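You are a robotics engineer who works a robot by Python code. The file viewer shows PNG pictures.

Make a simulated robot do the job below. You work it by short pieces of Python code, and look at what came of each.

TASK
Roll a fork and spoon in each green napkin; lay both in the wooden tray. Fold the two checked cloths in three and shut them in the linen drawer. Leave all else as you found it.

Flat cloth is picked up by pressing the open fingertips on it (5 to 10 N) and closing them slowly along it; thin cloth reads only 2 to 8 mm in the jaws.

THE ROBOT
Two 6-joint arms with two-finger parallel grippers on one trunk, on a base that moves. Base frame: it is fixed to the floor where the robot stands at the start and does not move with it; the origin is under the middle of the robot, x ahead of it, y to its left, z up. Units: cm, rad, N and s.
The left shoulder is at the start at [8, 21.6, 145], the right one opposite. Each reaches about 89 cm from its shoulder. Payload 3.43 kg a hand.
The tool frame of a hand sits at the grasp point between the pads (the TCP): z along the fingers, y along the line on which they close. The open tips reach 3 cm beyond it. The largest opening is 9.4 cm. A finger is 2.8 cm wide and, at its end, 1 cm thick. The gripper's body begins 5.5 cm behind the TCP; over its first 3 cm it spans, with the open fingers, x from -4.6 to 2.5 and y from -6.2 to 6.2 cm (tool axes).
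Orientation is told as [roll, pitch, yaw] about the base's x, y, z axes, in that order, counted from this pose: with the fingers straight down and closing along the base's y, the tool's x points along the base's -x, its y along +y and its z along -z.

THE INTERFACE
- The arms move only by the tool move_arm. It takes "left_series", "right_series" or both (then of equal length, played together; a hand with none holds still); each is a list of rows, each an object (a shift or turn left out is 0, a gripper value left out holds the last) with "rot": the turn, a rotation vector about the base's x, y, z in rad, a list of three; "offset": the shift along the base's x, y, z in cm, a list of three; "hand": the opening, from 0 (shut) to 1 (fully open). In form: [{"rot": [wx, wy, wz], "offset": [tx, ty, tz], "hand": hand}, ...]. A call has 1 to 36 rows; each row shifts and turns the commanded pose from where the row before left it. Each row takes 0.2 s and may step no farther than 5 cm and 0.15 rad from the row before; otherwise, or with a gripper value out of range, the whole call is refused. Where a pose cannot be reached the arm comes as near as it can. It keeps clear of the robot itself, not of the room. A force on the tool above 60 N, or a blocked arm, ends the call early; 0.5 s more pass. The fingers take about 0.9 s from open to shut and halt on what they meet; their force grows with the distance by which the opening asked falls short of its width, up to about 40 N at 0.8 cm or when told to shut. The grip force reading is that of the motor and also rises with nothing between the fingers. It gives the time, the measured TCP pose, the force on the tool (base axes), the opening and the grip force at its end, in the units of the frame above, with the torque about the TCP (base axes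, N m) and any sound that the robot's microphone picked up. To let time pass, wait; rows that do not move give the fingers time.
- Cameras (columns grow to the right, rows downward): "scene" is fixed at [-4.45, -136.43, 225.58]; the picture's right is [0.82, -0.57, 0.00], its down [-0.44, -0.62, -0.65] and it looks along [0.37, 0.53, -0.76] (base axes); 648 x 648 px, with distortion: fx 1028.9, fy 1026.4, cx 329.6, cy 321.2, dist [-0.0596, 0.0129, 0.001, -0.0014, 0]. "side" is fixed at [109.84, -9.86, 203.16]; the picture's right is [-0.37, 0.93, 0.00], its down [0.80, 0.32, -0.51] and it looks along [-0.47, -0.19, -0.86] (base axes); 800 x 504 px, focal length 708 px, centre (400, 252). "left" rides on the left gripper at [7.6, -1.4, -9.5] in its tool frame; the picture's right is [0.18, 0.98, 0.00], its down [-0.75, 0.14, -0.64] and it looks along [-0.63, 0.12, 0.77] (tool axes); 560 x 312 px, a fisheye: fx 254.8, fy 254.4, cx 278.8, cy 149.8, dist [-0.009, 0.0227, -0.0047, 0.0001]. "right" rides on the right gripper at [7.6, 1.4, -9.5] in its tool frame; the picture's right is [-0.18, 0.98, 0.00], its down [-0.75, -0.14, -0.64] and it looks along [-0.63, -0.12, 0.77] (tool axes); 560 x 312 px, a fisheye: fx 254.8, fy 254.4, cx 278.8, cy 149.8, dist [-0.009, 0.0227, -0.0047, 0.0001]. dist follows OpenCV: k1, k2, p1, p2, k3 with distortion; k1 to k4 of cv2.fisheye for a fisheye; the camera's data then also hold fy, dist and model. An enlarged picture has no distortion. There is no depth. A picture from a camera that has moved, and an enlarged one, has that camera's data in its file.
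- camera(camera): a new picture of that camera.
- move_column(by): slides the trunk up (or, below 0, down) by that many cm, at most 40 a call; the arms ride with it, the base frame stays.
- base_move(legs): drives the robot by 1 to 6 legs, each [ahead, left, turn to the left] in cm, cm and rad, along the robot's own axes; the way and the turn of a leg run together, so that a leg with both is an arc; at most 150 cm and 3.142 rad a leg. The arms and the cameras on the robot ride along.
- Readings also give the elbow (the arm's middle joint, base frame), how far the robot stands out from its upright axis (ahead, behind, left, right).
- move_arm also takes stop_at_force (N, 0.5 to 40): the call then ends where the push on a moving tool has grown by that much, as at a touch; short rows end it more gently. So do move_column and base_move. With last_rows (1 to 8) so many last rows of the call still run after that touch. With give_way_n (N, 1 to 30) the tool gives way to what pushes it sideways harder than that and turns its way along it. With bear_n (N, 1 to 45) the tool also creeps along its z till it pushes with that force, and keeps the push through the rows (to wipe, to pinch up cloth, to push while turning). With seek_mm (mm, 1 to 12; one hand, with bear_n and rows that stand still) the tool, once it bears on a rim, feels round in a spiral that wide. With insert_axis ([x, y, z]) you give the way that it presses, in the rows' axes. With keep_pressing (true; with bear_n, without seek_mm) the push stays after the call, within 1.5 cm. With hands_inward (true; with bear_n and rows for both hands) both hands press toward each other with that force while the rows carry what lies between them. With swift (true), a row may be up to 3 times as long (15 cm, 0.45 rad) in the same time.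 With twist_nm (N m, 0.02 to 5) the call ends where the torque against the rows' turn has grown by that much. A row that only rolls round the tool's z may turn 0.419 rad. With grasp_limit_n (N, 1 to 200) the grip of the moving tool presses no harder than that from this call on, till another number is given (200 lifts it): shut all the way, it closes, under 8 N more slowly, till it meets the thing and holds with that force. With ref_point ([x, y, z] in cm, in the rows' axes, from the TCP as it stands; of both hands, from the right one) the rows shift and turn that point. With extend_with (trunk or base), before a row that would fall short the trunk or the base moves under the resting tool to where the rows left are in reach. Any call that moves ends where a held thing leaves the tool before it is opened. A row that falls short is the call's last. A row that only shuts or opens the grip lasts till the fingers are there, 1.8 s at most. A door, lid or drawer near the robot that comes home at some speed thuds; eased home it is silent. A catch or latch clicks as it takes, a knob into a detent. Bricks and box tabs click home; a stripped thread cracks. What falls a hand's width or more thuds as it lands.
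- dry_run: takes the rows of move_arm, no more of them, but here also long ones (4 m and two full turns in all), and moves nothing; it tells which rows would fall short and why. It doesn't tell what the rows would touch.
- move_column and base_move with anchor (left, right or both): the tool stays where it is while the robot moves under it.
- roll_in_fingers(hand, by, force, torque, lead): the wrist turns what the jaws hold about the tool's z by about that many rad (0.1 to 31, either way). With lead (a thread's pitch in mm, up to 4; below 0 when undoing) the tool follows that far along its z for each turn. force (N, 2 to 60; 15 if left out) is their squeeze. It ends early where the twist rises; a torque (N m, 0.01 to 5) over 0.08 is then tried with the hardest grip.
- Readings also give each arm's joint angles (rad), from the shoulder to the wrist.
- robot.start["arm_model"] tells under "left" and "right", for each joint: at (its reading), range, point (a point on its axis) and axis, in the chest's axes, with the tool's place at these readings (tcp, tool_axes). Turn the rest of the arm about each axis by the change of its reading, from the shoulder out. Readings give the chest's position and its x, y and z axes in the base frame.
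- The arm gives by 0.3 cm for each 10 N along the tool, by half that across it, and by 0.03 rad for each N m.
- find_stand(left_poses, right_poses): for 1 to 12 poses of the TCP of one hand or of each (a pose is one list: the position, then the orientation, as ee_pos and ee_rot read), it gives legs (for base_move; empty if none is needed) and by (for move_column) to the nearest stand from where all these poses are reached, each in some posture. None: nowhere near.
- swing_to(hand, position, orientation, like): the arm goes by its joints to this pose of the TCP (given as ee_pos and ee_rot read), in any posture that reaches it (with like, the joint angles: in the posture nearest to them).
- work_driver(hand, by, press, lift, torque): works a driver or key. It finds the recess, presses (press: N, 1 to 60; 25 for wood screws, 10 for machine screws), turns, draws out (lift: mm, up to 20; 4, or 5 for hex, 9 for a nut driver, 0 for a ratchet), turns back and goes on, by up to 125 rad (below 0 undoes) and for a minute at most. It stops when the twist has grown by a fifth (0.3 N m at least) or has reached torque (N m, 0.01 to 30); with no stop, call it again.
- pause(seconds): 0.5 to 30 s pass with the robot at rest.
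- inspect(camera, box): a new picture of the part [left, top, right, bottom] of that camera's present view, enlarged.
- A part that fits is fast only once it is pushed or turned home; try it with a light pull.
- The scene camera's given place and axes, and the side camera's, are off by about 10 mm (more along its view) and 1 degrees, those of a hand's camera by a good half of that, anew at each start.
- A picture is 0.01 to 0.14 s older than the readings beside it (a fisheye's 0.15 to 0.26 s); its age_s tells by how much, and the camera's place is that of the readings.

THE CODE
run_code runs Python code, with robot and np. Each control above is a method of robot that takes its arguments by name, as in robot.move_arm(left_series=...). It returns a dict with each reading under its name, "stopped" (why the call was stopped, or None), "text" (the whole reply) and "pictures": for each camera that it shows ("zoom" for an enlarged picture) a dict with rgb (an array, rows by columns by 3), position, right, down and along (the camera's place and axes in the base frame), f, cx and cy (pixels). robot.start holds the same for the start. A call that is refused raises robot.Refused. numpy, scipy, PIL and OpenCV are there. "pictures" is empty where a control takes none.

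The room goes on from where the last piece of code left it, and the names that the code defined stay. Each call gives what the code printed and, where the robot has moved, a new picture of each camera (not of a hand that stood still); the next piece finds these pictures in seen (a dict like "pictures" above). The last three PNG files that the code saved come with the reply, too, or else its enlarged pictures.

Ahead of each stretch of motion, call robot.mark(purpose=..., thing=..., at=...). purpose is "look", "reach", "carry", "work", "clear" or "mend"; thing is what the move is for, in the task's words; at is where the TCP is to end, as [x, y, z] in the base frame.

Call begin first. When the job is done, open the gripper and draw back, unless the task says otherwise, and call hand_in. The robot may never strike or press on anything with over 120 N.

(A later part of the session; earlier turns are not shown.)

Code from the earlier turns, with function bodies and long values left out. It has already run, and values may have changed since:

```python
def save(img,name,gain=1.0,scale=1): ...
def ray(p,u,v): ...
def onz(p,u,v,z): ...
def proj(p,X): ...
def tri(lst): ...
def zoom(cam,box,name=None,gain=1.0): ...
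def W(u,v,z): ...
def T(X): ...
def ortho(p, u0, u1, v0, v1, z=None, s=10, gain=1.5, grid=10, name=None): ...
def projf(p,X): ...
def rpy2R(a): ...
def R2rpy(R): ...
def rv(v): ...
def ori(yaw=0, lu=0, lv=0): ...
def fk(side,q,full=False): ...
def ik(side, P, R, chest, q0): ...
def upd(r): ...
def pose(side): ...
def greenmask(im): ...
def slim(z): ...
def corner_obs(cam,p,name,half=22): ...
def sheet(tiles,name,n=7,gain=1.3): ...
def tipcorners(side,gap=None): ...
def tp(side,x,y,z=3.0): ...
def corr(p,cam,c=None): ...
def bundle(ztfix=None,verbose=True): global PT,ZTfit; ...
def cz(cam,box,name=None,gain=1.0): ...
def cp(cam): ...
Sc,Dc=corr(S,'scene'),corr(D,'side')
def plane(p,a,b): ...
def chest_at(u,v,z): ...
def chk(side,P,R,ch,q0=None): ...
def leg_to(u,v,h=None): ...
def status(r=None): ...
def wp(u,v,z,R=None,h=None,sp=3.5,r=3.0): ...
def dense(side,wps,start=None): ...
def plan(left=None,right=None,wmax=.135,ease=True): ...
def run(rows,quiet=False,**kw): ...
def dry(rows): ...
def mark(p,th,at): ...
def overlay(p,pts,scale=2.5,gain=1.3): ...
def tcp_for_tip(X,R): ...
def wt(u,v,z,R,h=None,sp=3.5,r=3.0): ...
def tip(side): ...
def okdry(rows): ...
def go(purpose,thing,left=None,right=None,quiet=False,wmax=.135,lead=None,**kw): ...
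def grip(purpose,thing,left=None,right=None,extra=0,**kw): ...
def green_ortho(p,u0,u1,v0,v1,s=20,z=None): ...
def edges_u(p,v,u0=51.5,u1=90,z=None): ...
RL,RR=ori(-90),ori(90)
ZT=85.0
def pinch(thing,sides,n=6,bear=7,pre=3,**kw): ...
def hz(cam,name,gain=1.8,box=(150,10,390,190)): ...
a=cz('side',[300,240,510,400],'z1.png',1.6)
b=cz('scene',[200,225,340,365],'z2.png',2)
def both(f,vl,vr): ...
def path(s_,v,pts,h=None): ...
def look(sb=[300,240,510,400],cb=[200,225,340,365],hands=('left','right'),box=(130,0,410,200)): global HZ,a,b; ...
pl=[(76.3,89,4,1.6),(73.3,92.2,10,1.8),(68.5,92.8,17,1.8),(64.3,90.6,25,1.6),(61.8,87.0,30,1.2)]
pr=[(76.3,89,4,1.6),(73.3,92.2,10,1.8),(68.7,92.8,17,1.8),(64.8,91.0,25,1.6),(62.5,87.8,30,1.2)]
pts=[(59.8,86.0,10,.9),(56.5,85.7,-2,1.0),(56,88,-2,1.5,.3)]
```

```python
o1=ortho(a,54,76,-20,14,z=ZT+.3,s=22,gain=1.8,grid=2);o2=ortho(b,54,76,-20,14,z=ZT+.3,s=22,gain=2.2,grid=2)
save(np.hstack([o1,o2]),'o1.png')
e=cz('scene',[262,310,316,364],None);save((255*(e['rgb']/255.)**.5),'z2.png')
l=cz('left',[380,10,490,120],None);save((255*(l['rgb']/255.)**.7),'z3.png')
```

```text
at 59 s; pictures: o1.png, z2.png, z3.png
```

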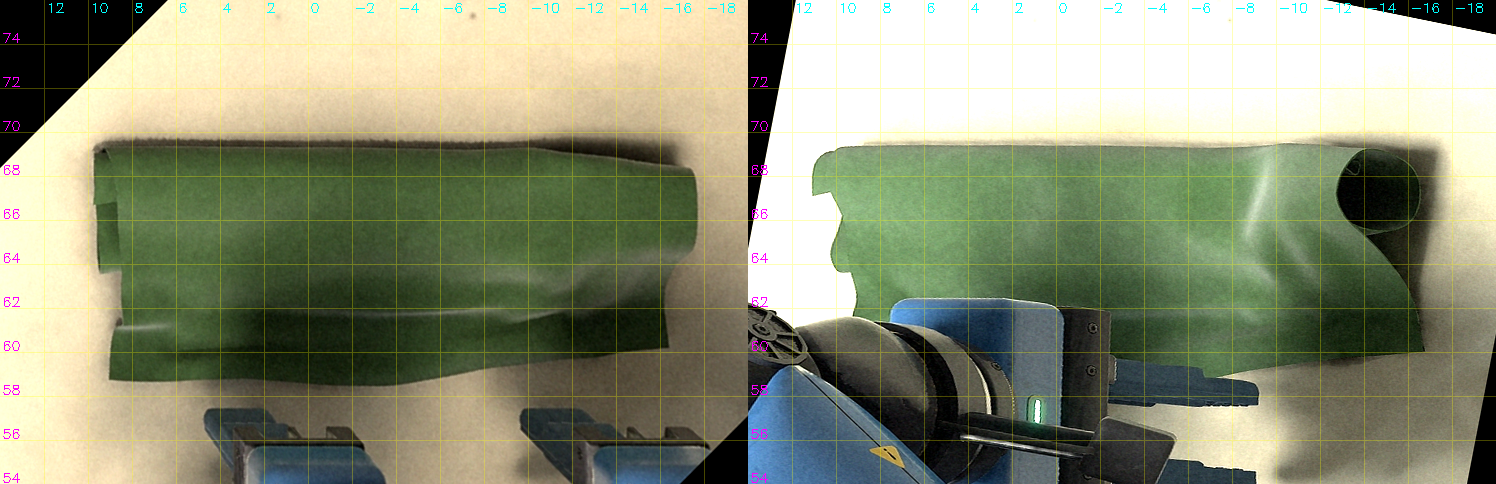

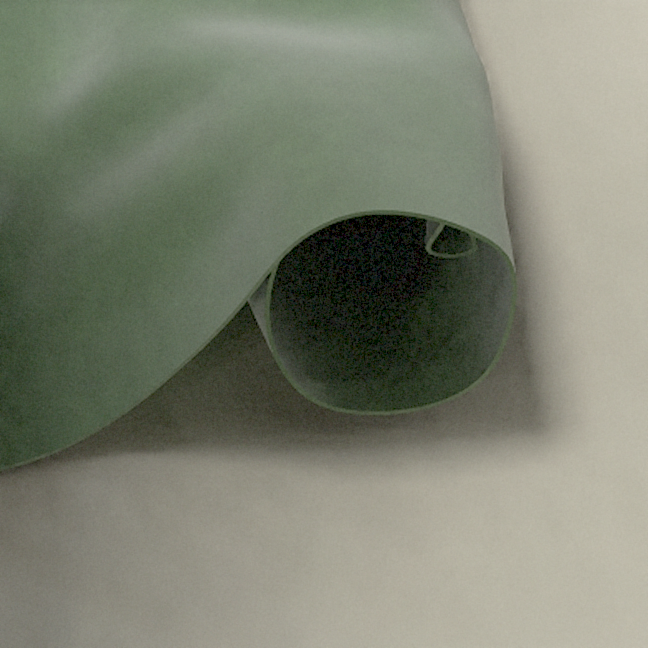

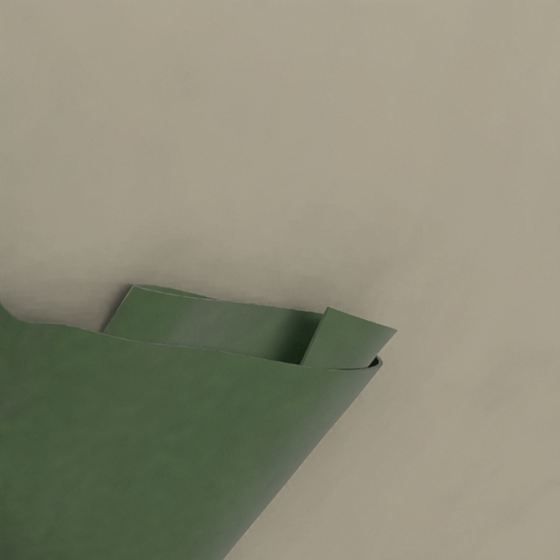

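```python
ta=cz('side',[230,385,330,465],'z1.png',2.2); tb=cz('scene',[365,125,485,205],'z2.png',3)
Rs=ori(0)
r=go('reach','green napkin',left=[wt(58,3,91.5,RL,.55,sp=2.5),wt(66.5,-3.5,91,RL,.765,sp=2.5,r=2),wt(66.5,-3.5,85.5,RL,sp=1.3)],
   right=[wt(56.5,-14,91.5,ori(80),sp=3),wt(61,-28,91.5,ori(25),.38,sp=3.5),wt(62.75,-33.7,89.5,Rs,sp=2.5)],lead='left');print(tip('left'),tip('right'))
l=hz('left','z3.png',1.8,box=(100,0,460,220))
```

```text
left uvz [66.52 -3.53 88.49] dir [-0.    0.01 -1.  ] y [ 1. -0. -0.] F [ 1.4  1.6 -0.7] gap 7.02 gF 0.1 q [-32.   3.  94.  -0. -97. -59.]
right uvz [ 62.74 -33.71  92.55] dir [ 0. -0. -1.] y [0. 1. 0.] F [0.3 1.1 0.5] gap 3.5 gF 0.0 q [  13.  -11.  115.    0. -105.  -13.]
t 62.3 chest [ 26.8  -5.9 145. ] hd -0.41
  | left joints allow a turn about the tool's z of: [1.92, -4.014]
  | right joints allow a turn about the tool's z of: [3.142, -2.793]
[66.50418476 -3.50351201 85.490159  ] [ 62.74883863 -33.71401561  89.550006  ]
at 62 s; pictures: scene, right, left, side, z1.png, z2.png, z3.png
```

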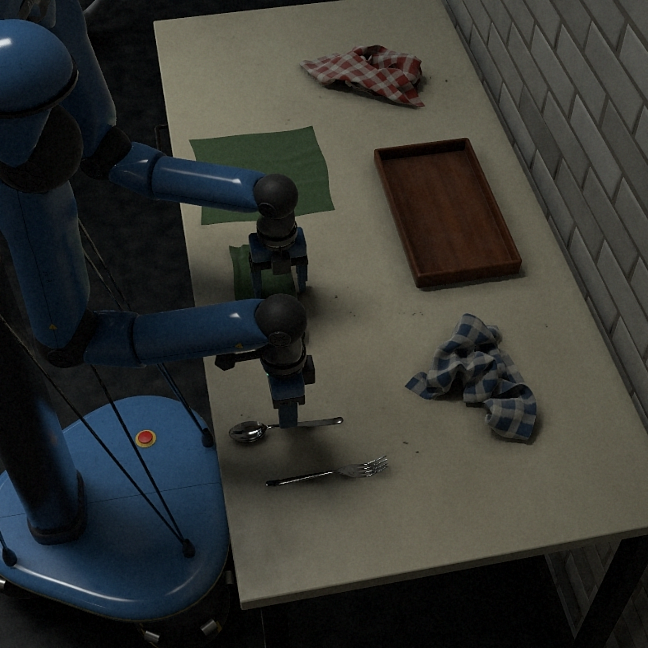

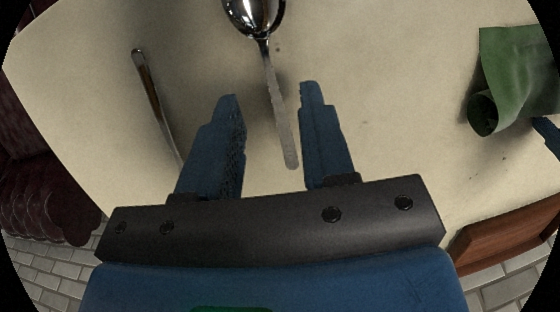

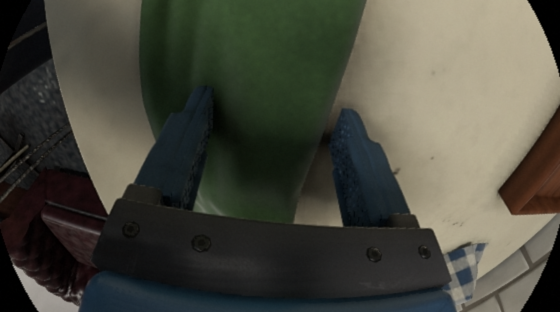

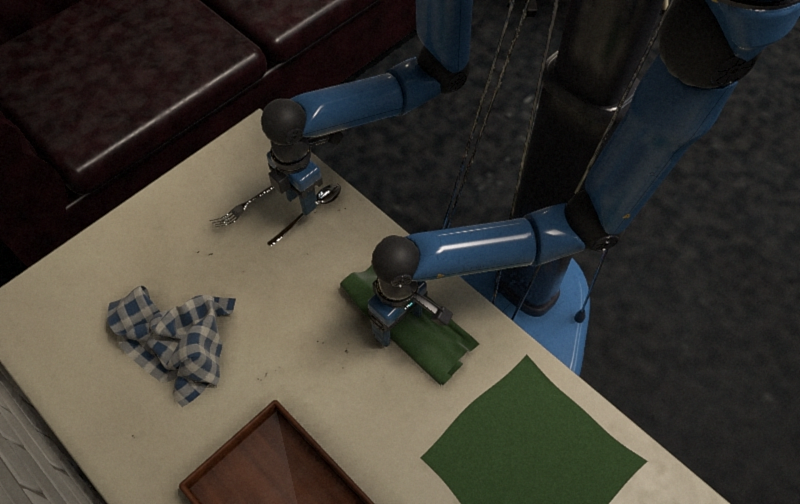

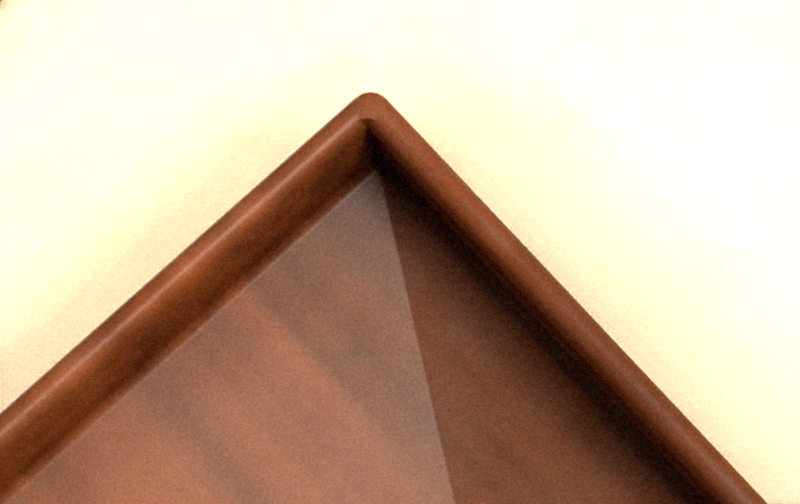

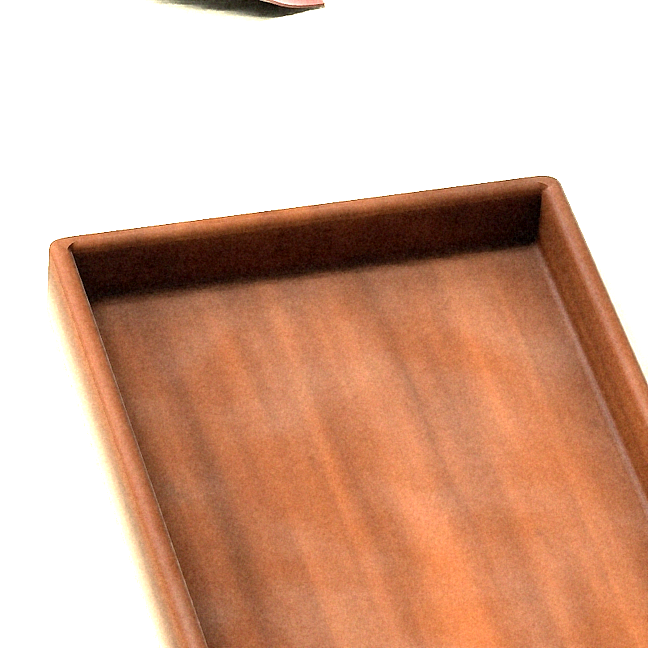

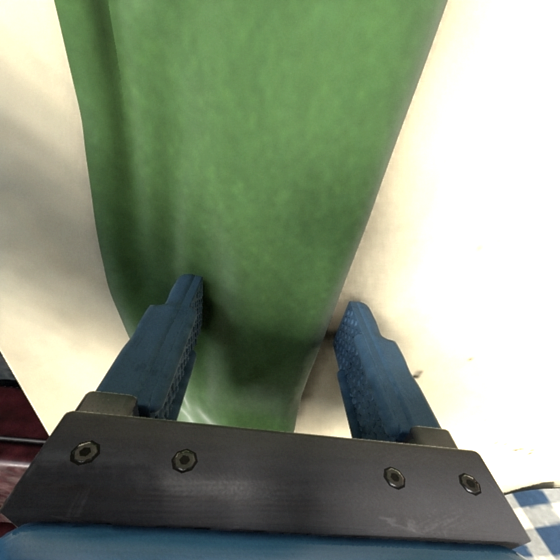

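```python
top=onz(tb,541,192,88.5)
for zz in(85.3,85.6,85.9,86.2): print(zz,projf(tb,np.r_[top[:2],zz]).round(0))
print(T(top),T(onz(ta,369,120,88.5)))
top=onz(ta,369,120,88.5)
for zz in(85.3,85.6,85.9,86.2): print(zz,projf(ta,np.r_[top[:2],zz]).round(0))
mark('reach','rolled napkin',pose('left')[0])
r=run({'left':[dict(hand=h) for h in(.62,.48,.34,.2,.0)]+[{},{},{}]},grasp_limit_n=14)
look(sb=[320,240,510,400],cb=[210,215,350,355],hands=('left',),box=(100,0,460,220))
```

```text
85.3 [[532. 257.]]
85.6 [[533. 251.]]
85.9 [[534. 245.]]
86.2 [[535. 239.]]
[110.10232945  26.95308038  88.5       ] [91.94359604 -6.97716719 88.5       ]
85.3 [[387. 159.]]
85.6 [[386. 155.]]
85.9 [[384. 152.]]
86.2 [[382. 148.]]
left uvz [66.48 -3.55 88.48] dir [-0.  0. -1.] y [1. 0. 0.] F [ 1.5  0.2 -1.3] gap 1.08 gF 15.8 q [-31.   2.  94.  -0. -97. -59.]
right uvz [ 62.78 -33.71  92.53] dir [ 0.  0. -1.] y [0. 1. 0.] F [1.  1.2 1.6] gap 3.5 gF 0.0 q [  13.  -11.  115.    0. -105.  -13.]
t 67.5 chest [ 26.8  -5.9 145. ] hd -0.41
  | left_mean force: [1.49, 0.36, -1.15]
  | right_mean force: [1.38, 0.78, 1.64]
  | left joints allow a turn about the tool's z of: [1.92, -4.014]
at 68 s; pictures: scene, left, side, z3.png, z1.png, z2.png
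```

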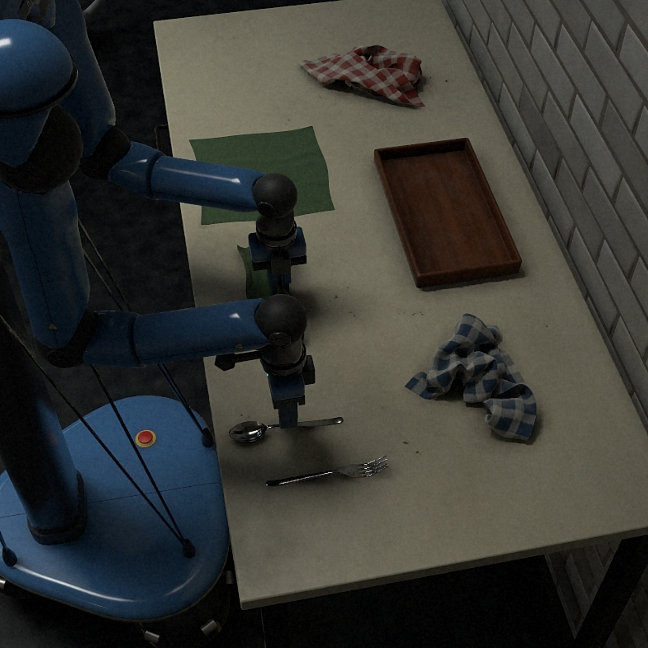

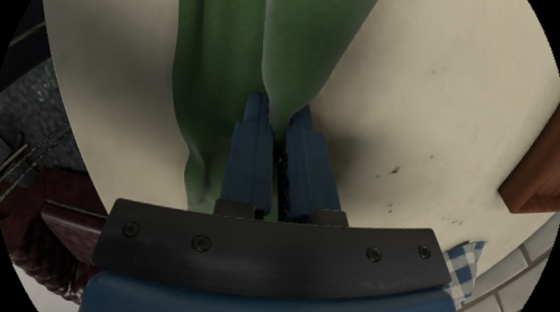

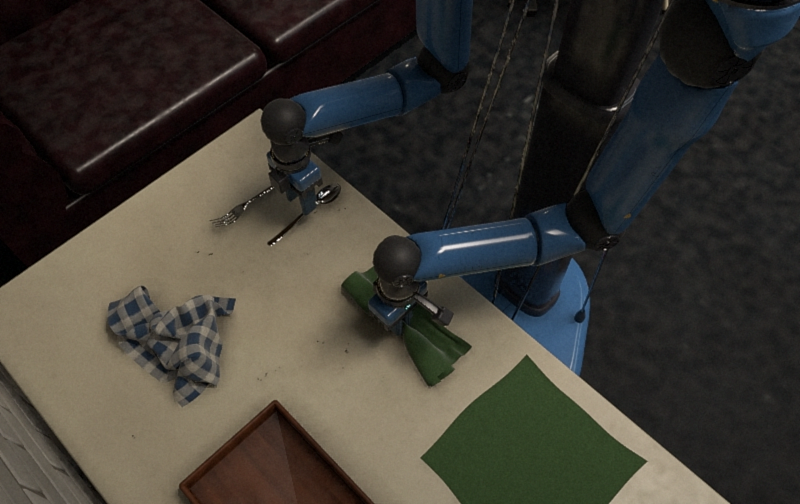

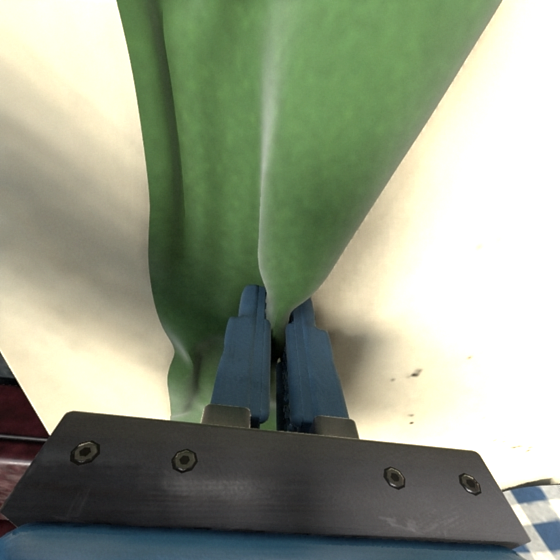

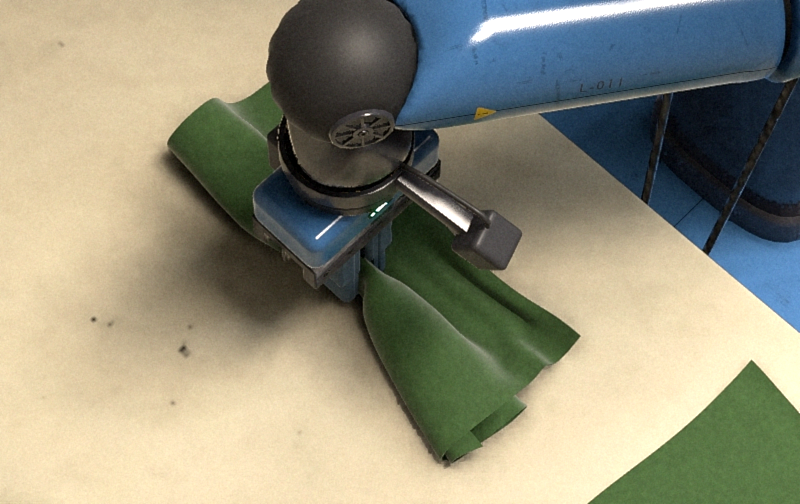

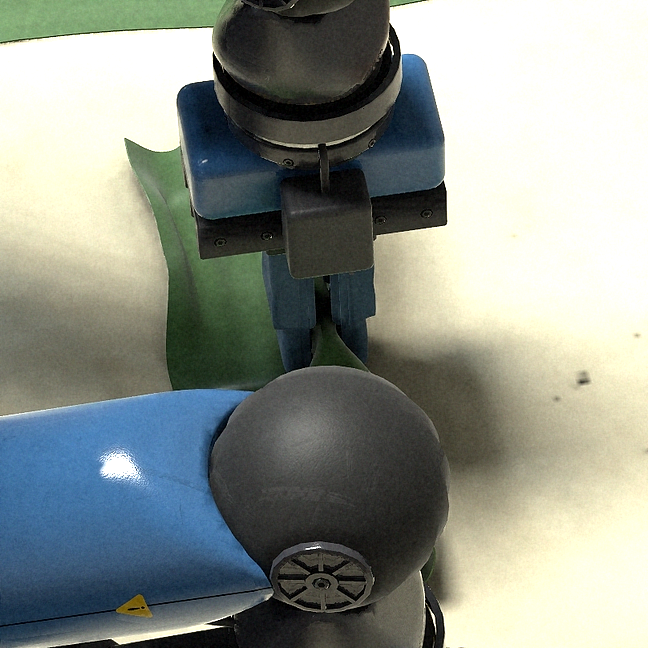

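```python
r=go('carry','rolled napkin',left=[wt(67,-3.5,89,ori(-90,2),sp=1.5),wt(72,-1.5,95,ori(-90,10),sp=2.5)]);print(tip('left'))
look(sb=[280,240,470,400],cb=[230,185,370,325],hands=('left','right'),box=(100,0,560,220))
```

```text
left uvz [71.46 -1.45 97.96] dir [ 0.17  0.   -0.99] y [ 0.99 -0.    0.17] F [ 0.3 -0.3 -2.7] gap 1.06 gF 15.9 q [ -28.    5.  108.   -5. -104.  -64.]
right uvz [ 62.79 -33.7   92.52] dir [ 0.  0. -1.] y [0. 1. 0.] F [0.9 1.2 1.6] gap 3.5 gF 0.1 q [  13.  -11.  115.    0. -105.  -13.]
t 69.3 chest [ 26.8  -5.9 145. ] hd -0.41
  | left joints allow a turn about the tool's z of: [1.745, -4.014]
[71.96977586 -1.43536318 95.00379168]
at 70 s; pictures: scene, left, side, z3.png, z1.png, z2.png
```

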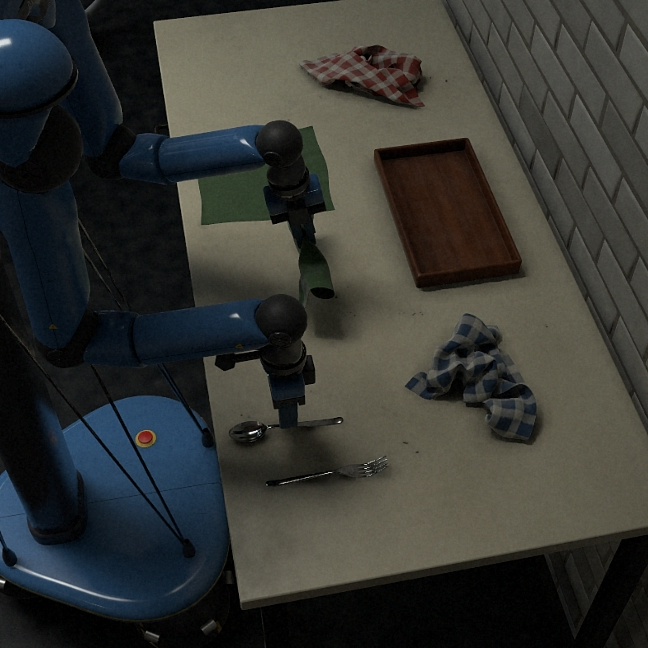

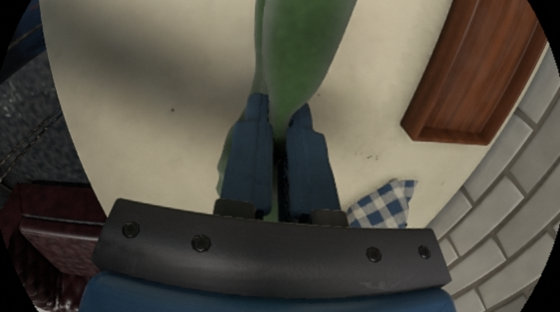

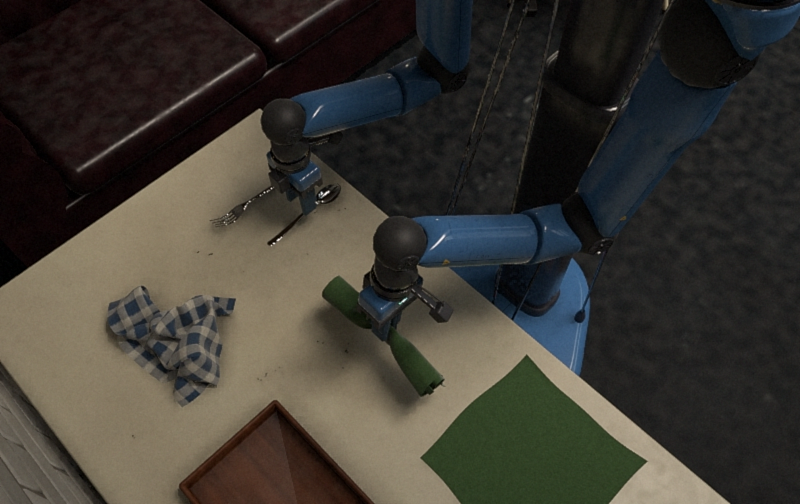

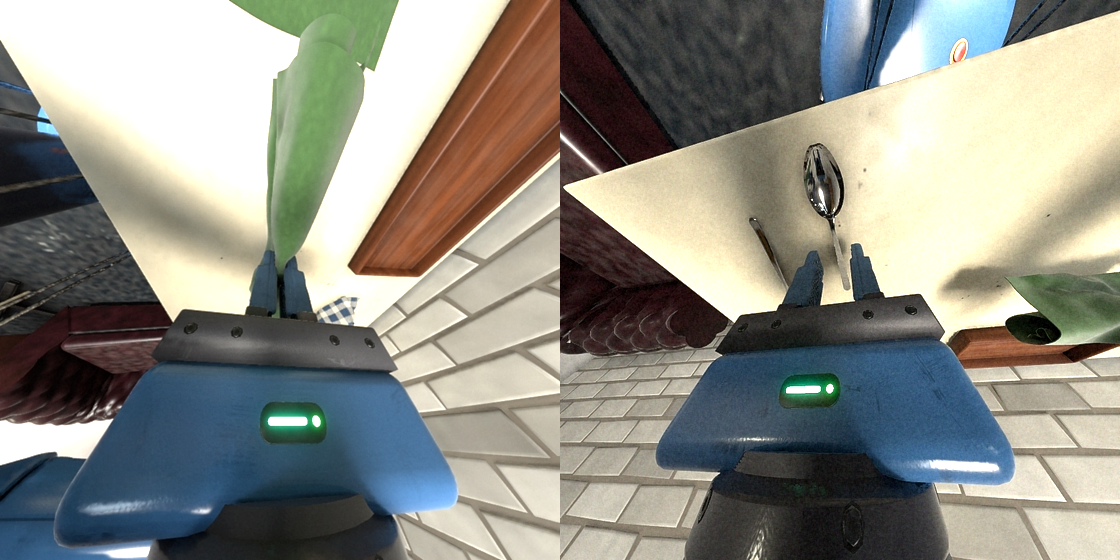

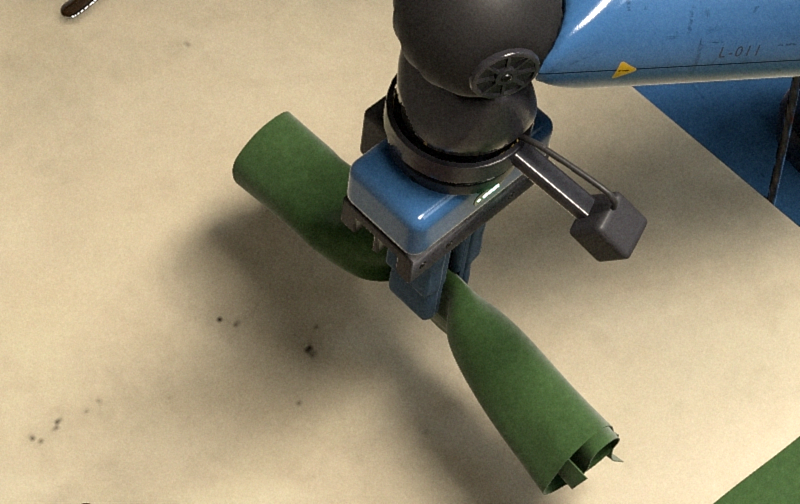

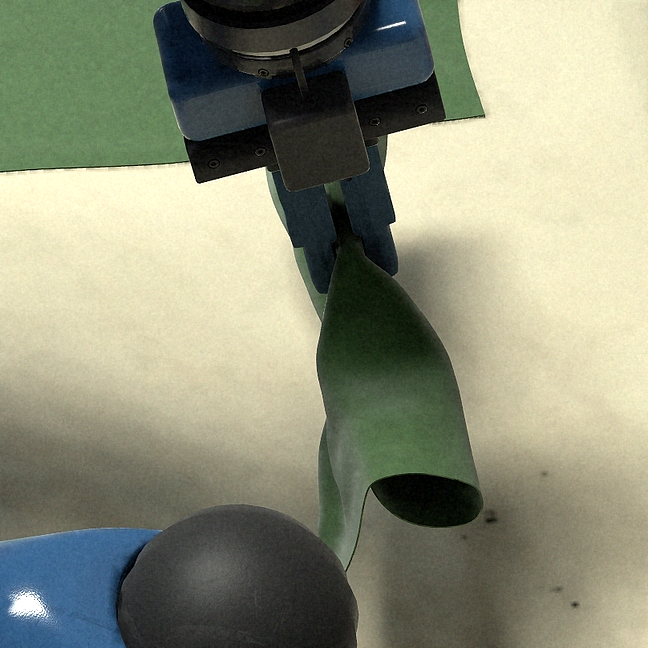

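```python
print(T(tri([(a,622,461),(HZ['left'],273,80)])[0]),tri([(a,622,461),(HZ['left'],273,80)])[1])
o,d=ray(HZ['right'],446,275)
for vv in(-14,-14.5,-13.5): X=o+d*((vv-T(o)[1])/T(d)[1]);print(T(X).round(1))
ch=chest_at(31,-2,145)
for n,P,l in[('pre',W(108.5,10.5,91.8),30),('fin',W(103.3,10.5,86.6),24)]:
    R=ori(-90,l);print(n,*chk('left',tcp_for_tip(P,R),R,ch))
mark('carry','rolled napkin',W(76,2.5,98))
r=upd(robot.base_move(legs=[leg_to(31,-2)]));status(r)
```

```text
[70.19541709 11.05830233 89.75380216] [0.05, 0.05]
[ 68.6 -14.   89.8]
[ 68.3 -14.5  90.1]
[ 69.  -13.5  89.4]
pre [ -9.  44.  35.  -6. -50. -78.] 0.0 [ 67.  15. 122.]
fin [ -9.  38.  38.  -5. -53. -79.] 0.0 [ 64.  15. 119.]
left uvz [75.89  2.45 97.91] dir [ 0.17  0.   -0.99] y [ 0.99 -0.    0.17] F [ 1.3 -0.6 -2. ] gap 1.06 gF 15.8 q [ -28.    5.  108.   -5. -104.  -64.]
right uvz [ 67.19 -29.81  92.51] dir [ 0.  0. -1.] y [0. 1. 0.] F [ 1.  -0.6 -0.3] gap 3.5 gF 0.1 q [  13.  -11.  115.    0. -105.  -13.]
t 72.7 chest [ 31.3  -1.9 145. ] hd -0.413
at 73 s; pictures: scene, right, left, side
```

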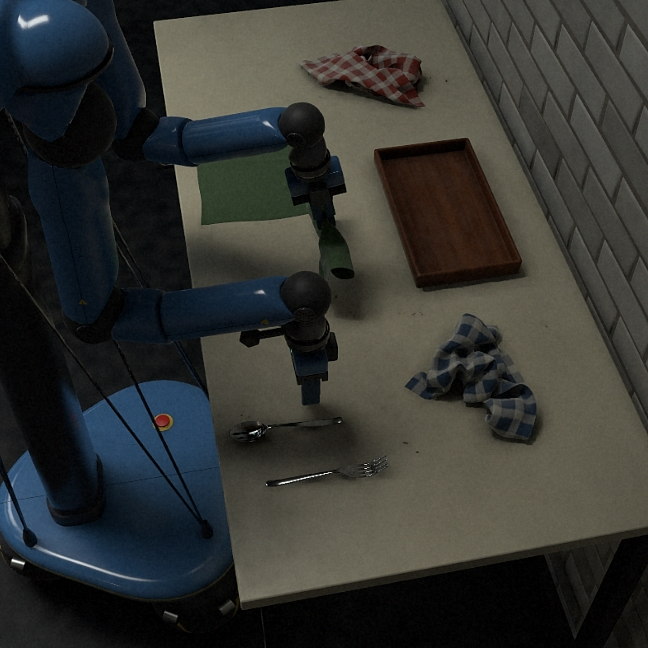

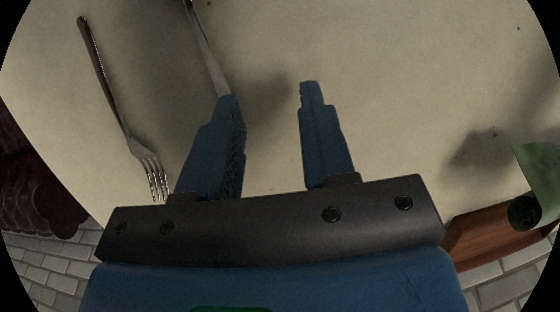

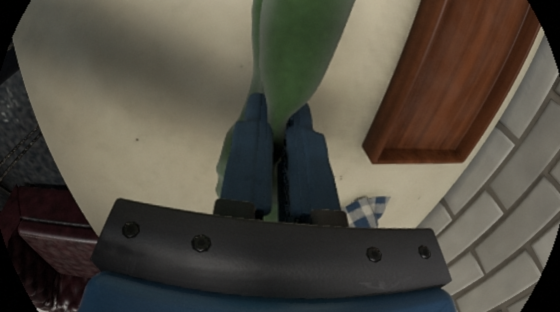

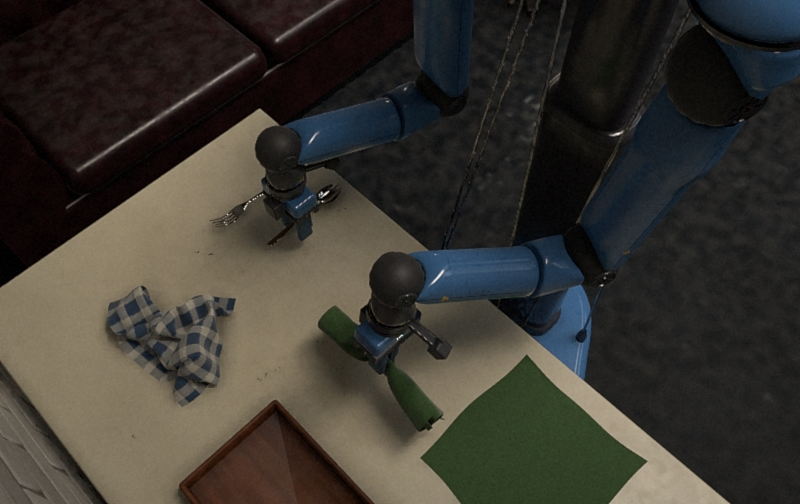

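```python
r=go('carry','rolled napkin',left=[wt(98,9.5,95.2,ori(-90,24),sp=3.5,r=4),wt(108.7,10.2,94,ori(-90,30),sp=2.5,r=1.5),wt(108.6,10.2,91.2,ori(-90,30),sp=1.2,r=.7),wt(106,10.2,89.7,ori(-90,28),sp=1,r=1),wt(104,10.2,88.2,ori(-90,25),sp=.9,r=1),wt(102.9,10.2,86.95,ori(-90,23),sp=.8)],
 right=[wt(62.75,-33.7,89,Rs,r=1.5),wt(62.75,-33.7,87.2,Rs,r=0),wt(62.75,-33.7,86.3,Rs,r=0),wt(62.75,-33.7,85.8,Rs,r=0),wt(62.75,-33.7,85.5,Rs,r=0),wt(62.75,-33.7,85.4,Rs,h=.3)],lead='left');print(tip('left'))
look(sb=[170,390,400,504],cb=[370,130,530,290],hands=('left',),box=(100,0,460,220))
```

```text
left uvz [101.66  10.09  89.77] dir [ 0.4   0.   -0.92] y [ 0.92 -0.    0.4 ] F [ 0.7  0.2 -0.6] gap 1.08 gF 15.2 q [-10.  37.  42.  -5. -56. -78.]
right uvz [ 62.69 -33.81  88.41] dir [ 0.  0. -1.] y [0. 1. 0.] F [2.6 0.1 1.5] gap 2.78 gF 0.1 q [ 24. -16. 112.   0. -96. -23.]
t 77.7 chest [ 31.1  -2.1 145. ] hd -0.413
  | left joints allow a turn about the tool's z of: [1.571, -4.363]
  | right joints allow a turn about the tool's z of: [3.316, -2.443]
[102.8446178   10.10074239  87.01507483]
at 79 s; pictures: scene, right, left, side, z3.png, z1.png, z2.png
```

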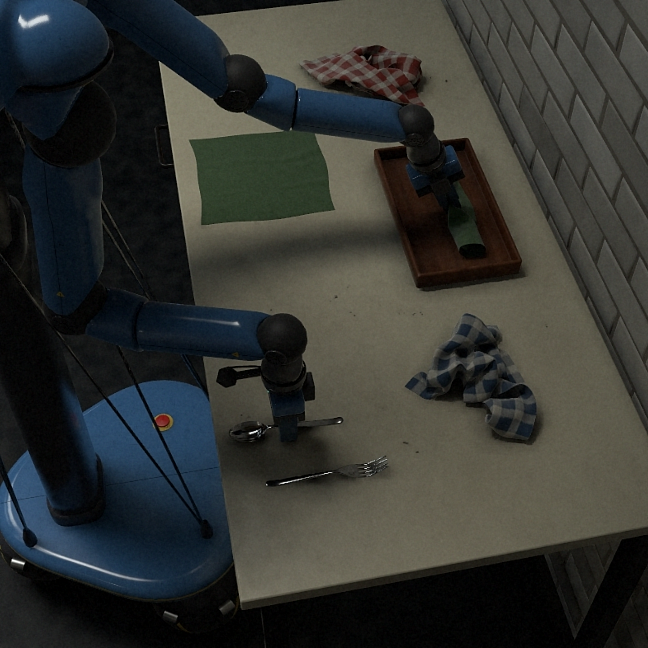

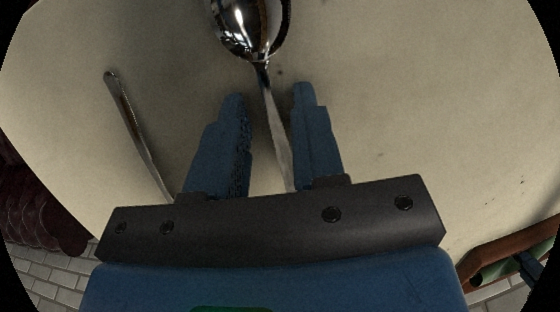

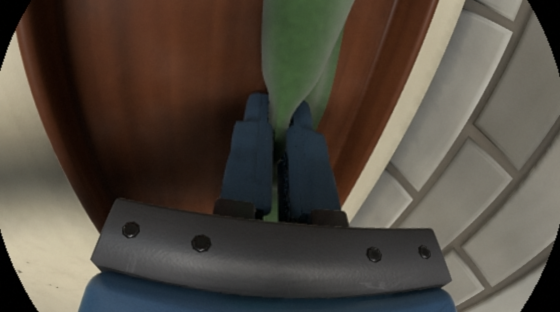

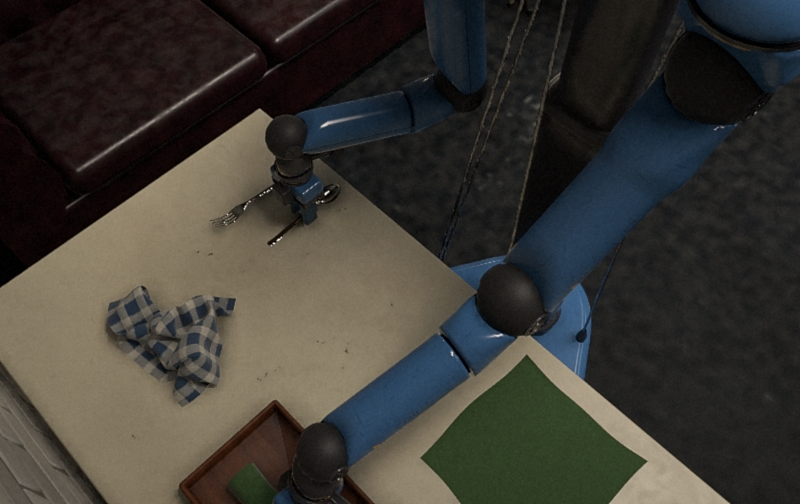

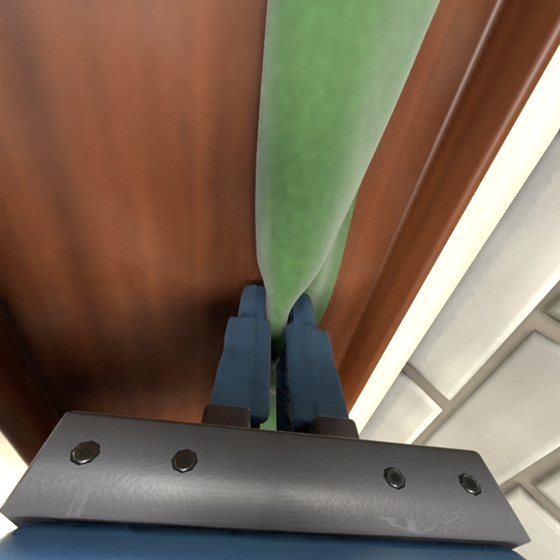

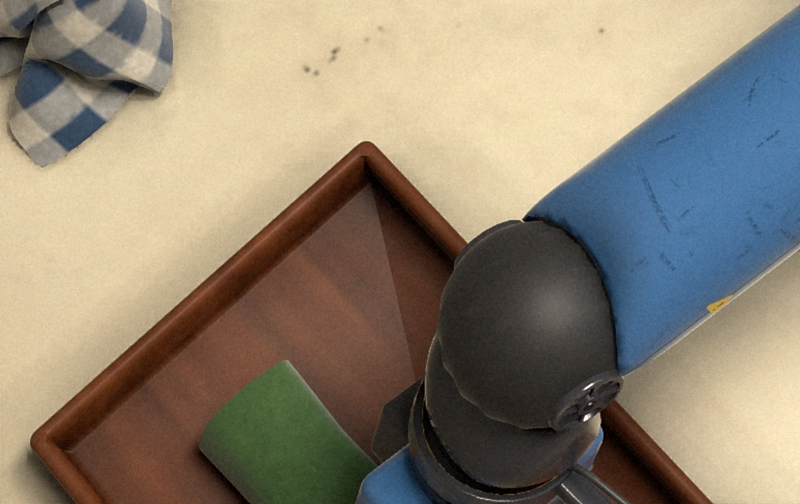

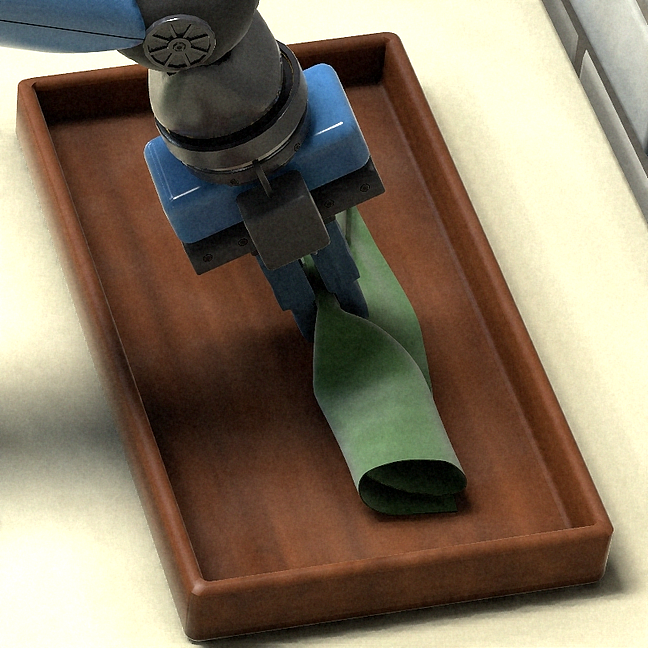

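```python
r=grip('clear','rolled napkin',left=.27,quiet=True)
Rl=ori(-90,23)
r=go('clear','rolled napkin',left=[wt(102.8,10.1,87.4,Rl,.42,sp=.5,r=0),wt(100.5,10.1,93,Rl,sp=2,r=2),wt(68,24,93,ori(-90,0),.34,sp=4)],quiet=True)
r=grip('reach','spoon',right=0,grasp_limit_n=20)
look(sb=[170,390,400,504],cb=[400,160,510,270],hands=())
```

```text
left uvz [67.97 24.01 96.05] dir [-0. -0. -1.] y [ 1. -0. -0.] F [ 1.3 -0.9 -0.3] gap 3.38 gF 0.1 q [   9.   -8.  120.    0. -111.  -99.]
right uvz [ 62.64 -33.79  88.39] dir [ 0.  0. -1.] y [0. 1. 0.] F [2.1 0.3 1.1] gap 0.64 gF 26.9 q [ 24. -16. 112.   0. -96. -23.]
t 85.8 chest [ 31.1  -2.1 145. ] hd -0.413
  | left_mean force: [0.82, -1.28, -0.28]
  | right_mean force: [2.17, -0.62, 0.84]
  | right joints allow a turn about the tool's z of: [3.316, -2.443]
at 86 s; pictures: scene, right, left, side, z1.png, z2.png
```

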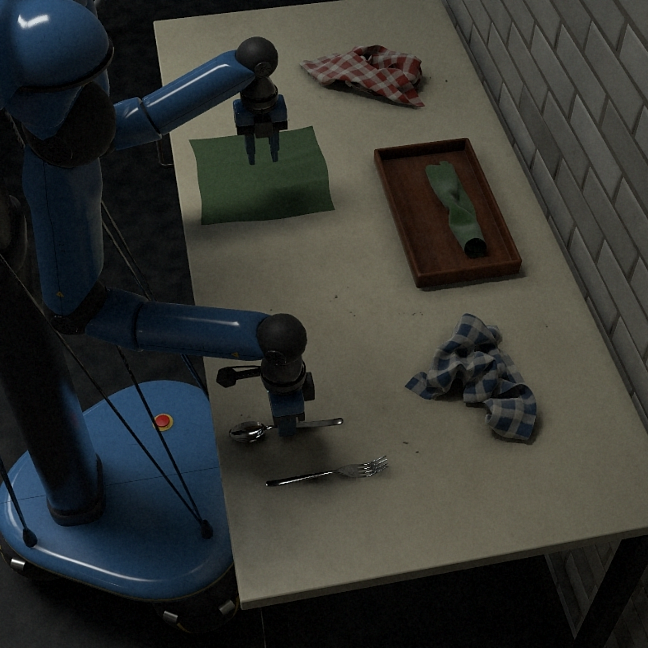

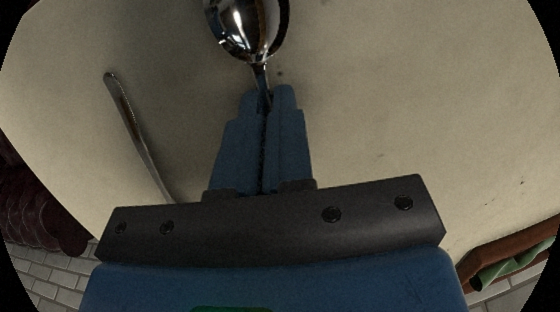

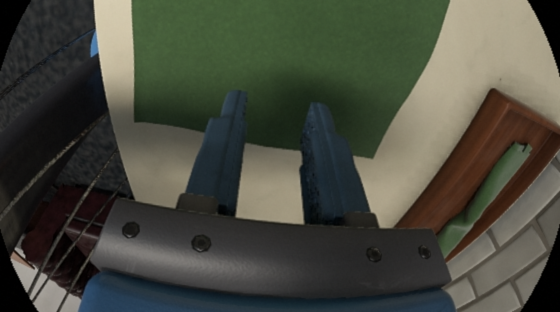

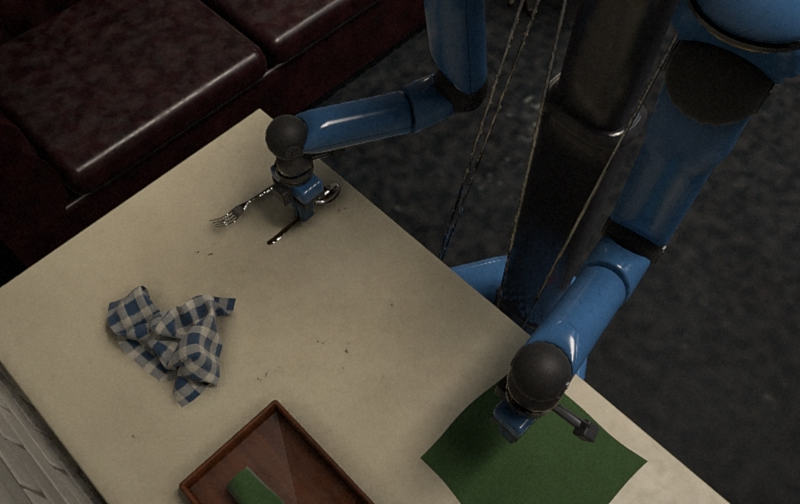

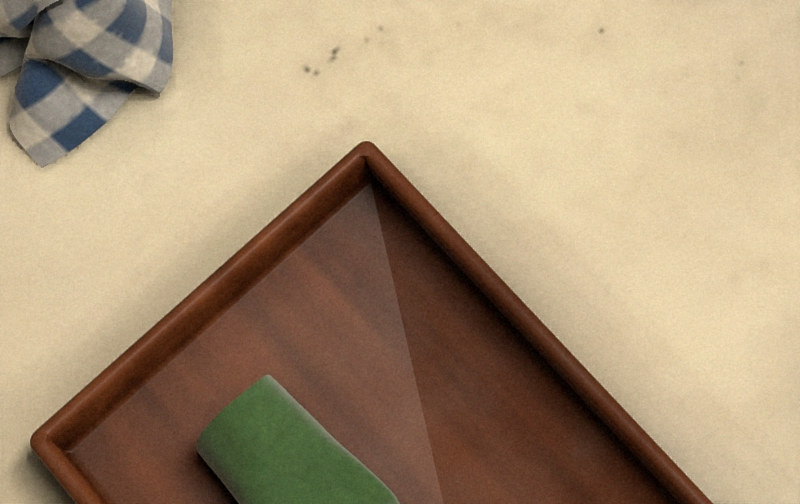

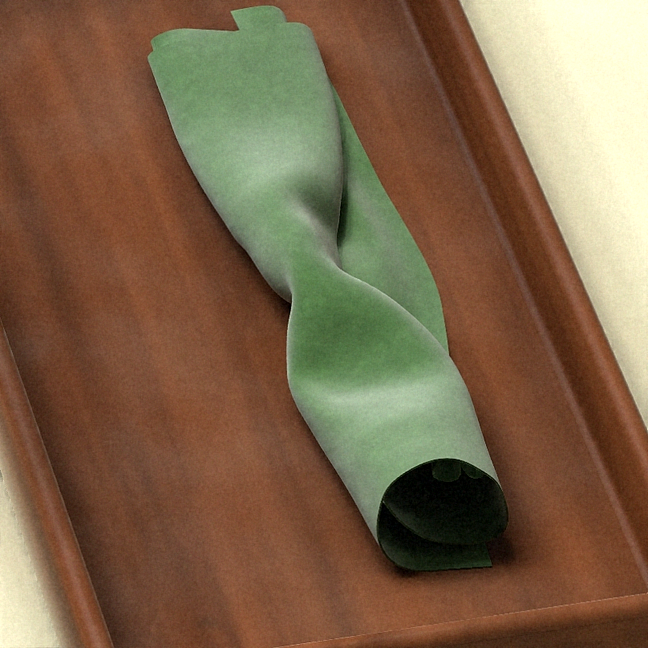

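```python
for v in(18,22,29,36,40): print(v,np.round(edges_u(Sc,v,z=ZT+.1),2),np.round(edges_u(Dc,v,z=ZT+.1),2))
Rp=ori(89.4)
r=go('carry','spoon',right=[wt(63,-33,90.5,ori(3),sp=2.5),wt(67.7,5.2,90,Rp,sp=4)],quiet=True)
mark('carry','spoon',W(63.6,29.3,93))
r=upd(robot.base_move(legs=[leg_to(27,22)]))
r=go('carry','spoon',right=[wt(63.6,29.3,87.5,Rp,sp=2,r=1),wt(63.6,29.3,85.6,Rp,sp=1)]);print(tip('right'))
```

```text
18 [54.6 80.3] [54.75 80.35]
22 [55.1 80.5] [55.3 80.6]
29 [55.25 81.3 ] [55.4  77.45]
36 [55.55 80.75] [55.65 70.4 ]
40 [55.  80.7] [55.2 66.4]
left uvz [63.66 48.79 96.05] dir [-0. -0. -1.] y [ 1.  0. -0.] F [0.8 0.7 0. ] gap 3.38 gF 0.1 q [   9.   -8.  120.    0. -111.  -99.]
right uvz [63.59 29.52 88.58] dir [ 0. -0. -1.] y [-1.    0.01 -0.  ] F [1.9 0.9 2.1] gap 0.64 gF 27.2 q [-45.   8.  88.   0. -96. -45.]
t 93.1 chest [ 26.8  22.7 145. ] hd -0.406
  | right joints allow a turn about the tool's z of: [3.665, -2.094]
[63.59392768 29.51848876 85.580006  ]
at 93 s; pictures: scene, right, left, side
```

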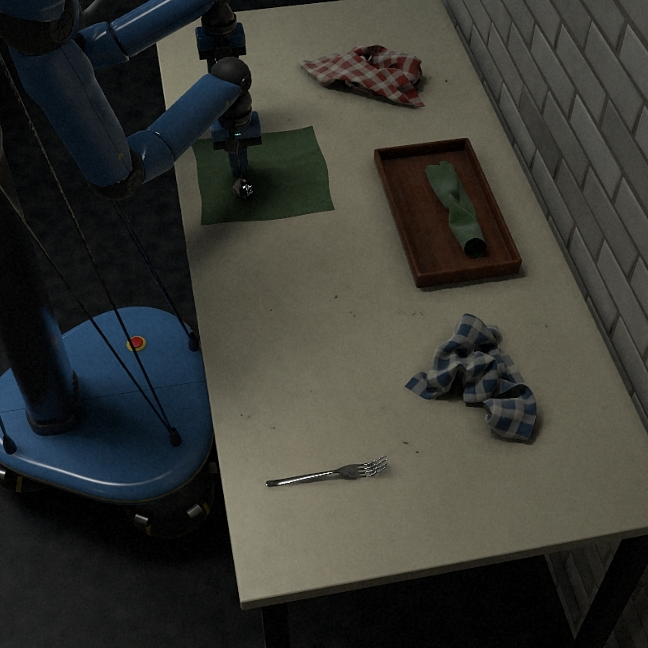

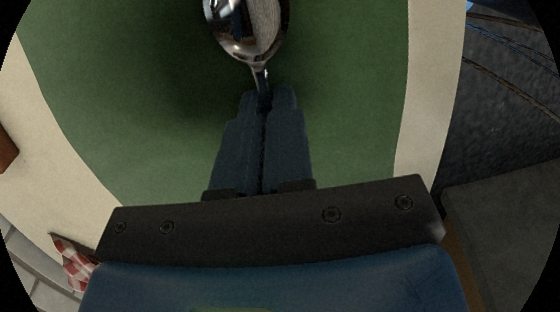

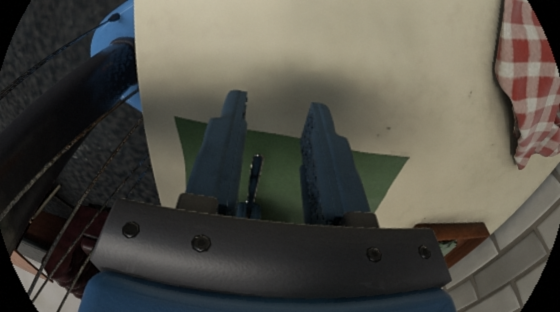

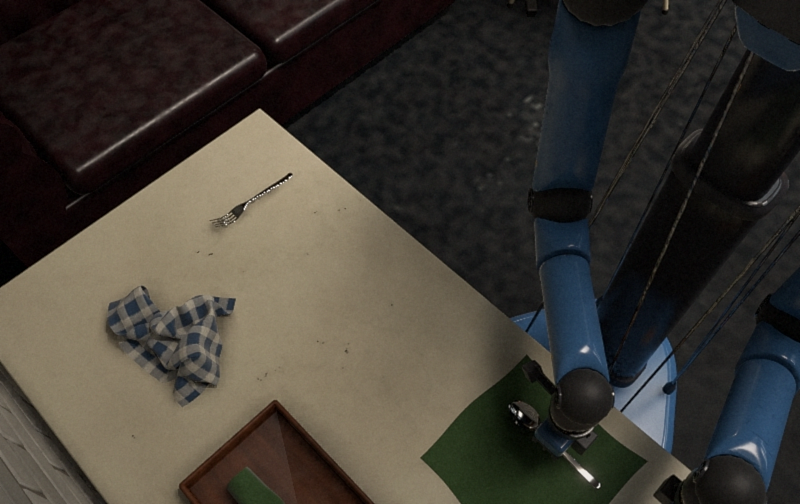

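```python
r=grip('clear','spoon',right=.3,quiet=True)
Rf=ori(-2.1)
r=go('reach','fork',right=[wt(63.7,28.5,91,Rp,h=.35,sp=2.5),wt(67,-42,91,Rf,sp=4.6,r=3.5),wt(67.05,-43.6,87.5,Rf,sp=2.5,r=1),wt(67.05,-43.6,85.35,Rf,h=.3,sp=1.5)]);print(tip('right'))
a=cz('side',[470,380,630,504],'z1.png',1.6)
b=cz('scene',[190,110,310,230],'z2.png',2)
```

```text
left uvz [63.66 48.79 96.05] dir [-0. -0. -1.] y [ 1.  0. -0.] F [ 1.1  0.7 -0.1] gap 3.38 gF 0.1 q [   9.   -8.  120.    0. -111.  -99.]
right uvz [ 67.05 -43.72  88.37] dir [-0.  0. -1.] y [0.04 1.   0.  ] F [1.7 1.1 2.8] gap 2.85 gF 0.0 q [ 54.  37.  43.   0. -80. -52.]
t 99.2 chest [ 26.8  22.7 145. ] hd -0.406
  | right joints allow a turn about the tool's z of: [3.84, -2.094]
[ 67.0410439  -43.71149174  85.370012  ]
at 99 s; pictures: scene, right, side, z1.png, z2.png
```

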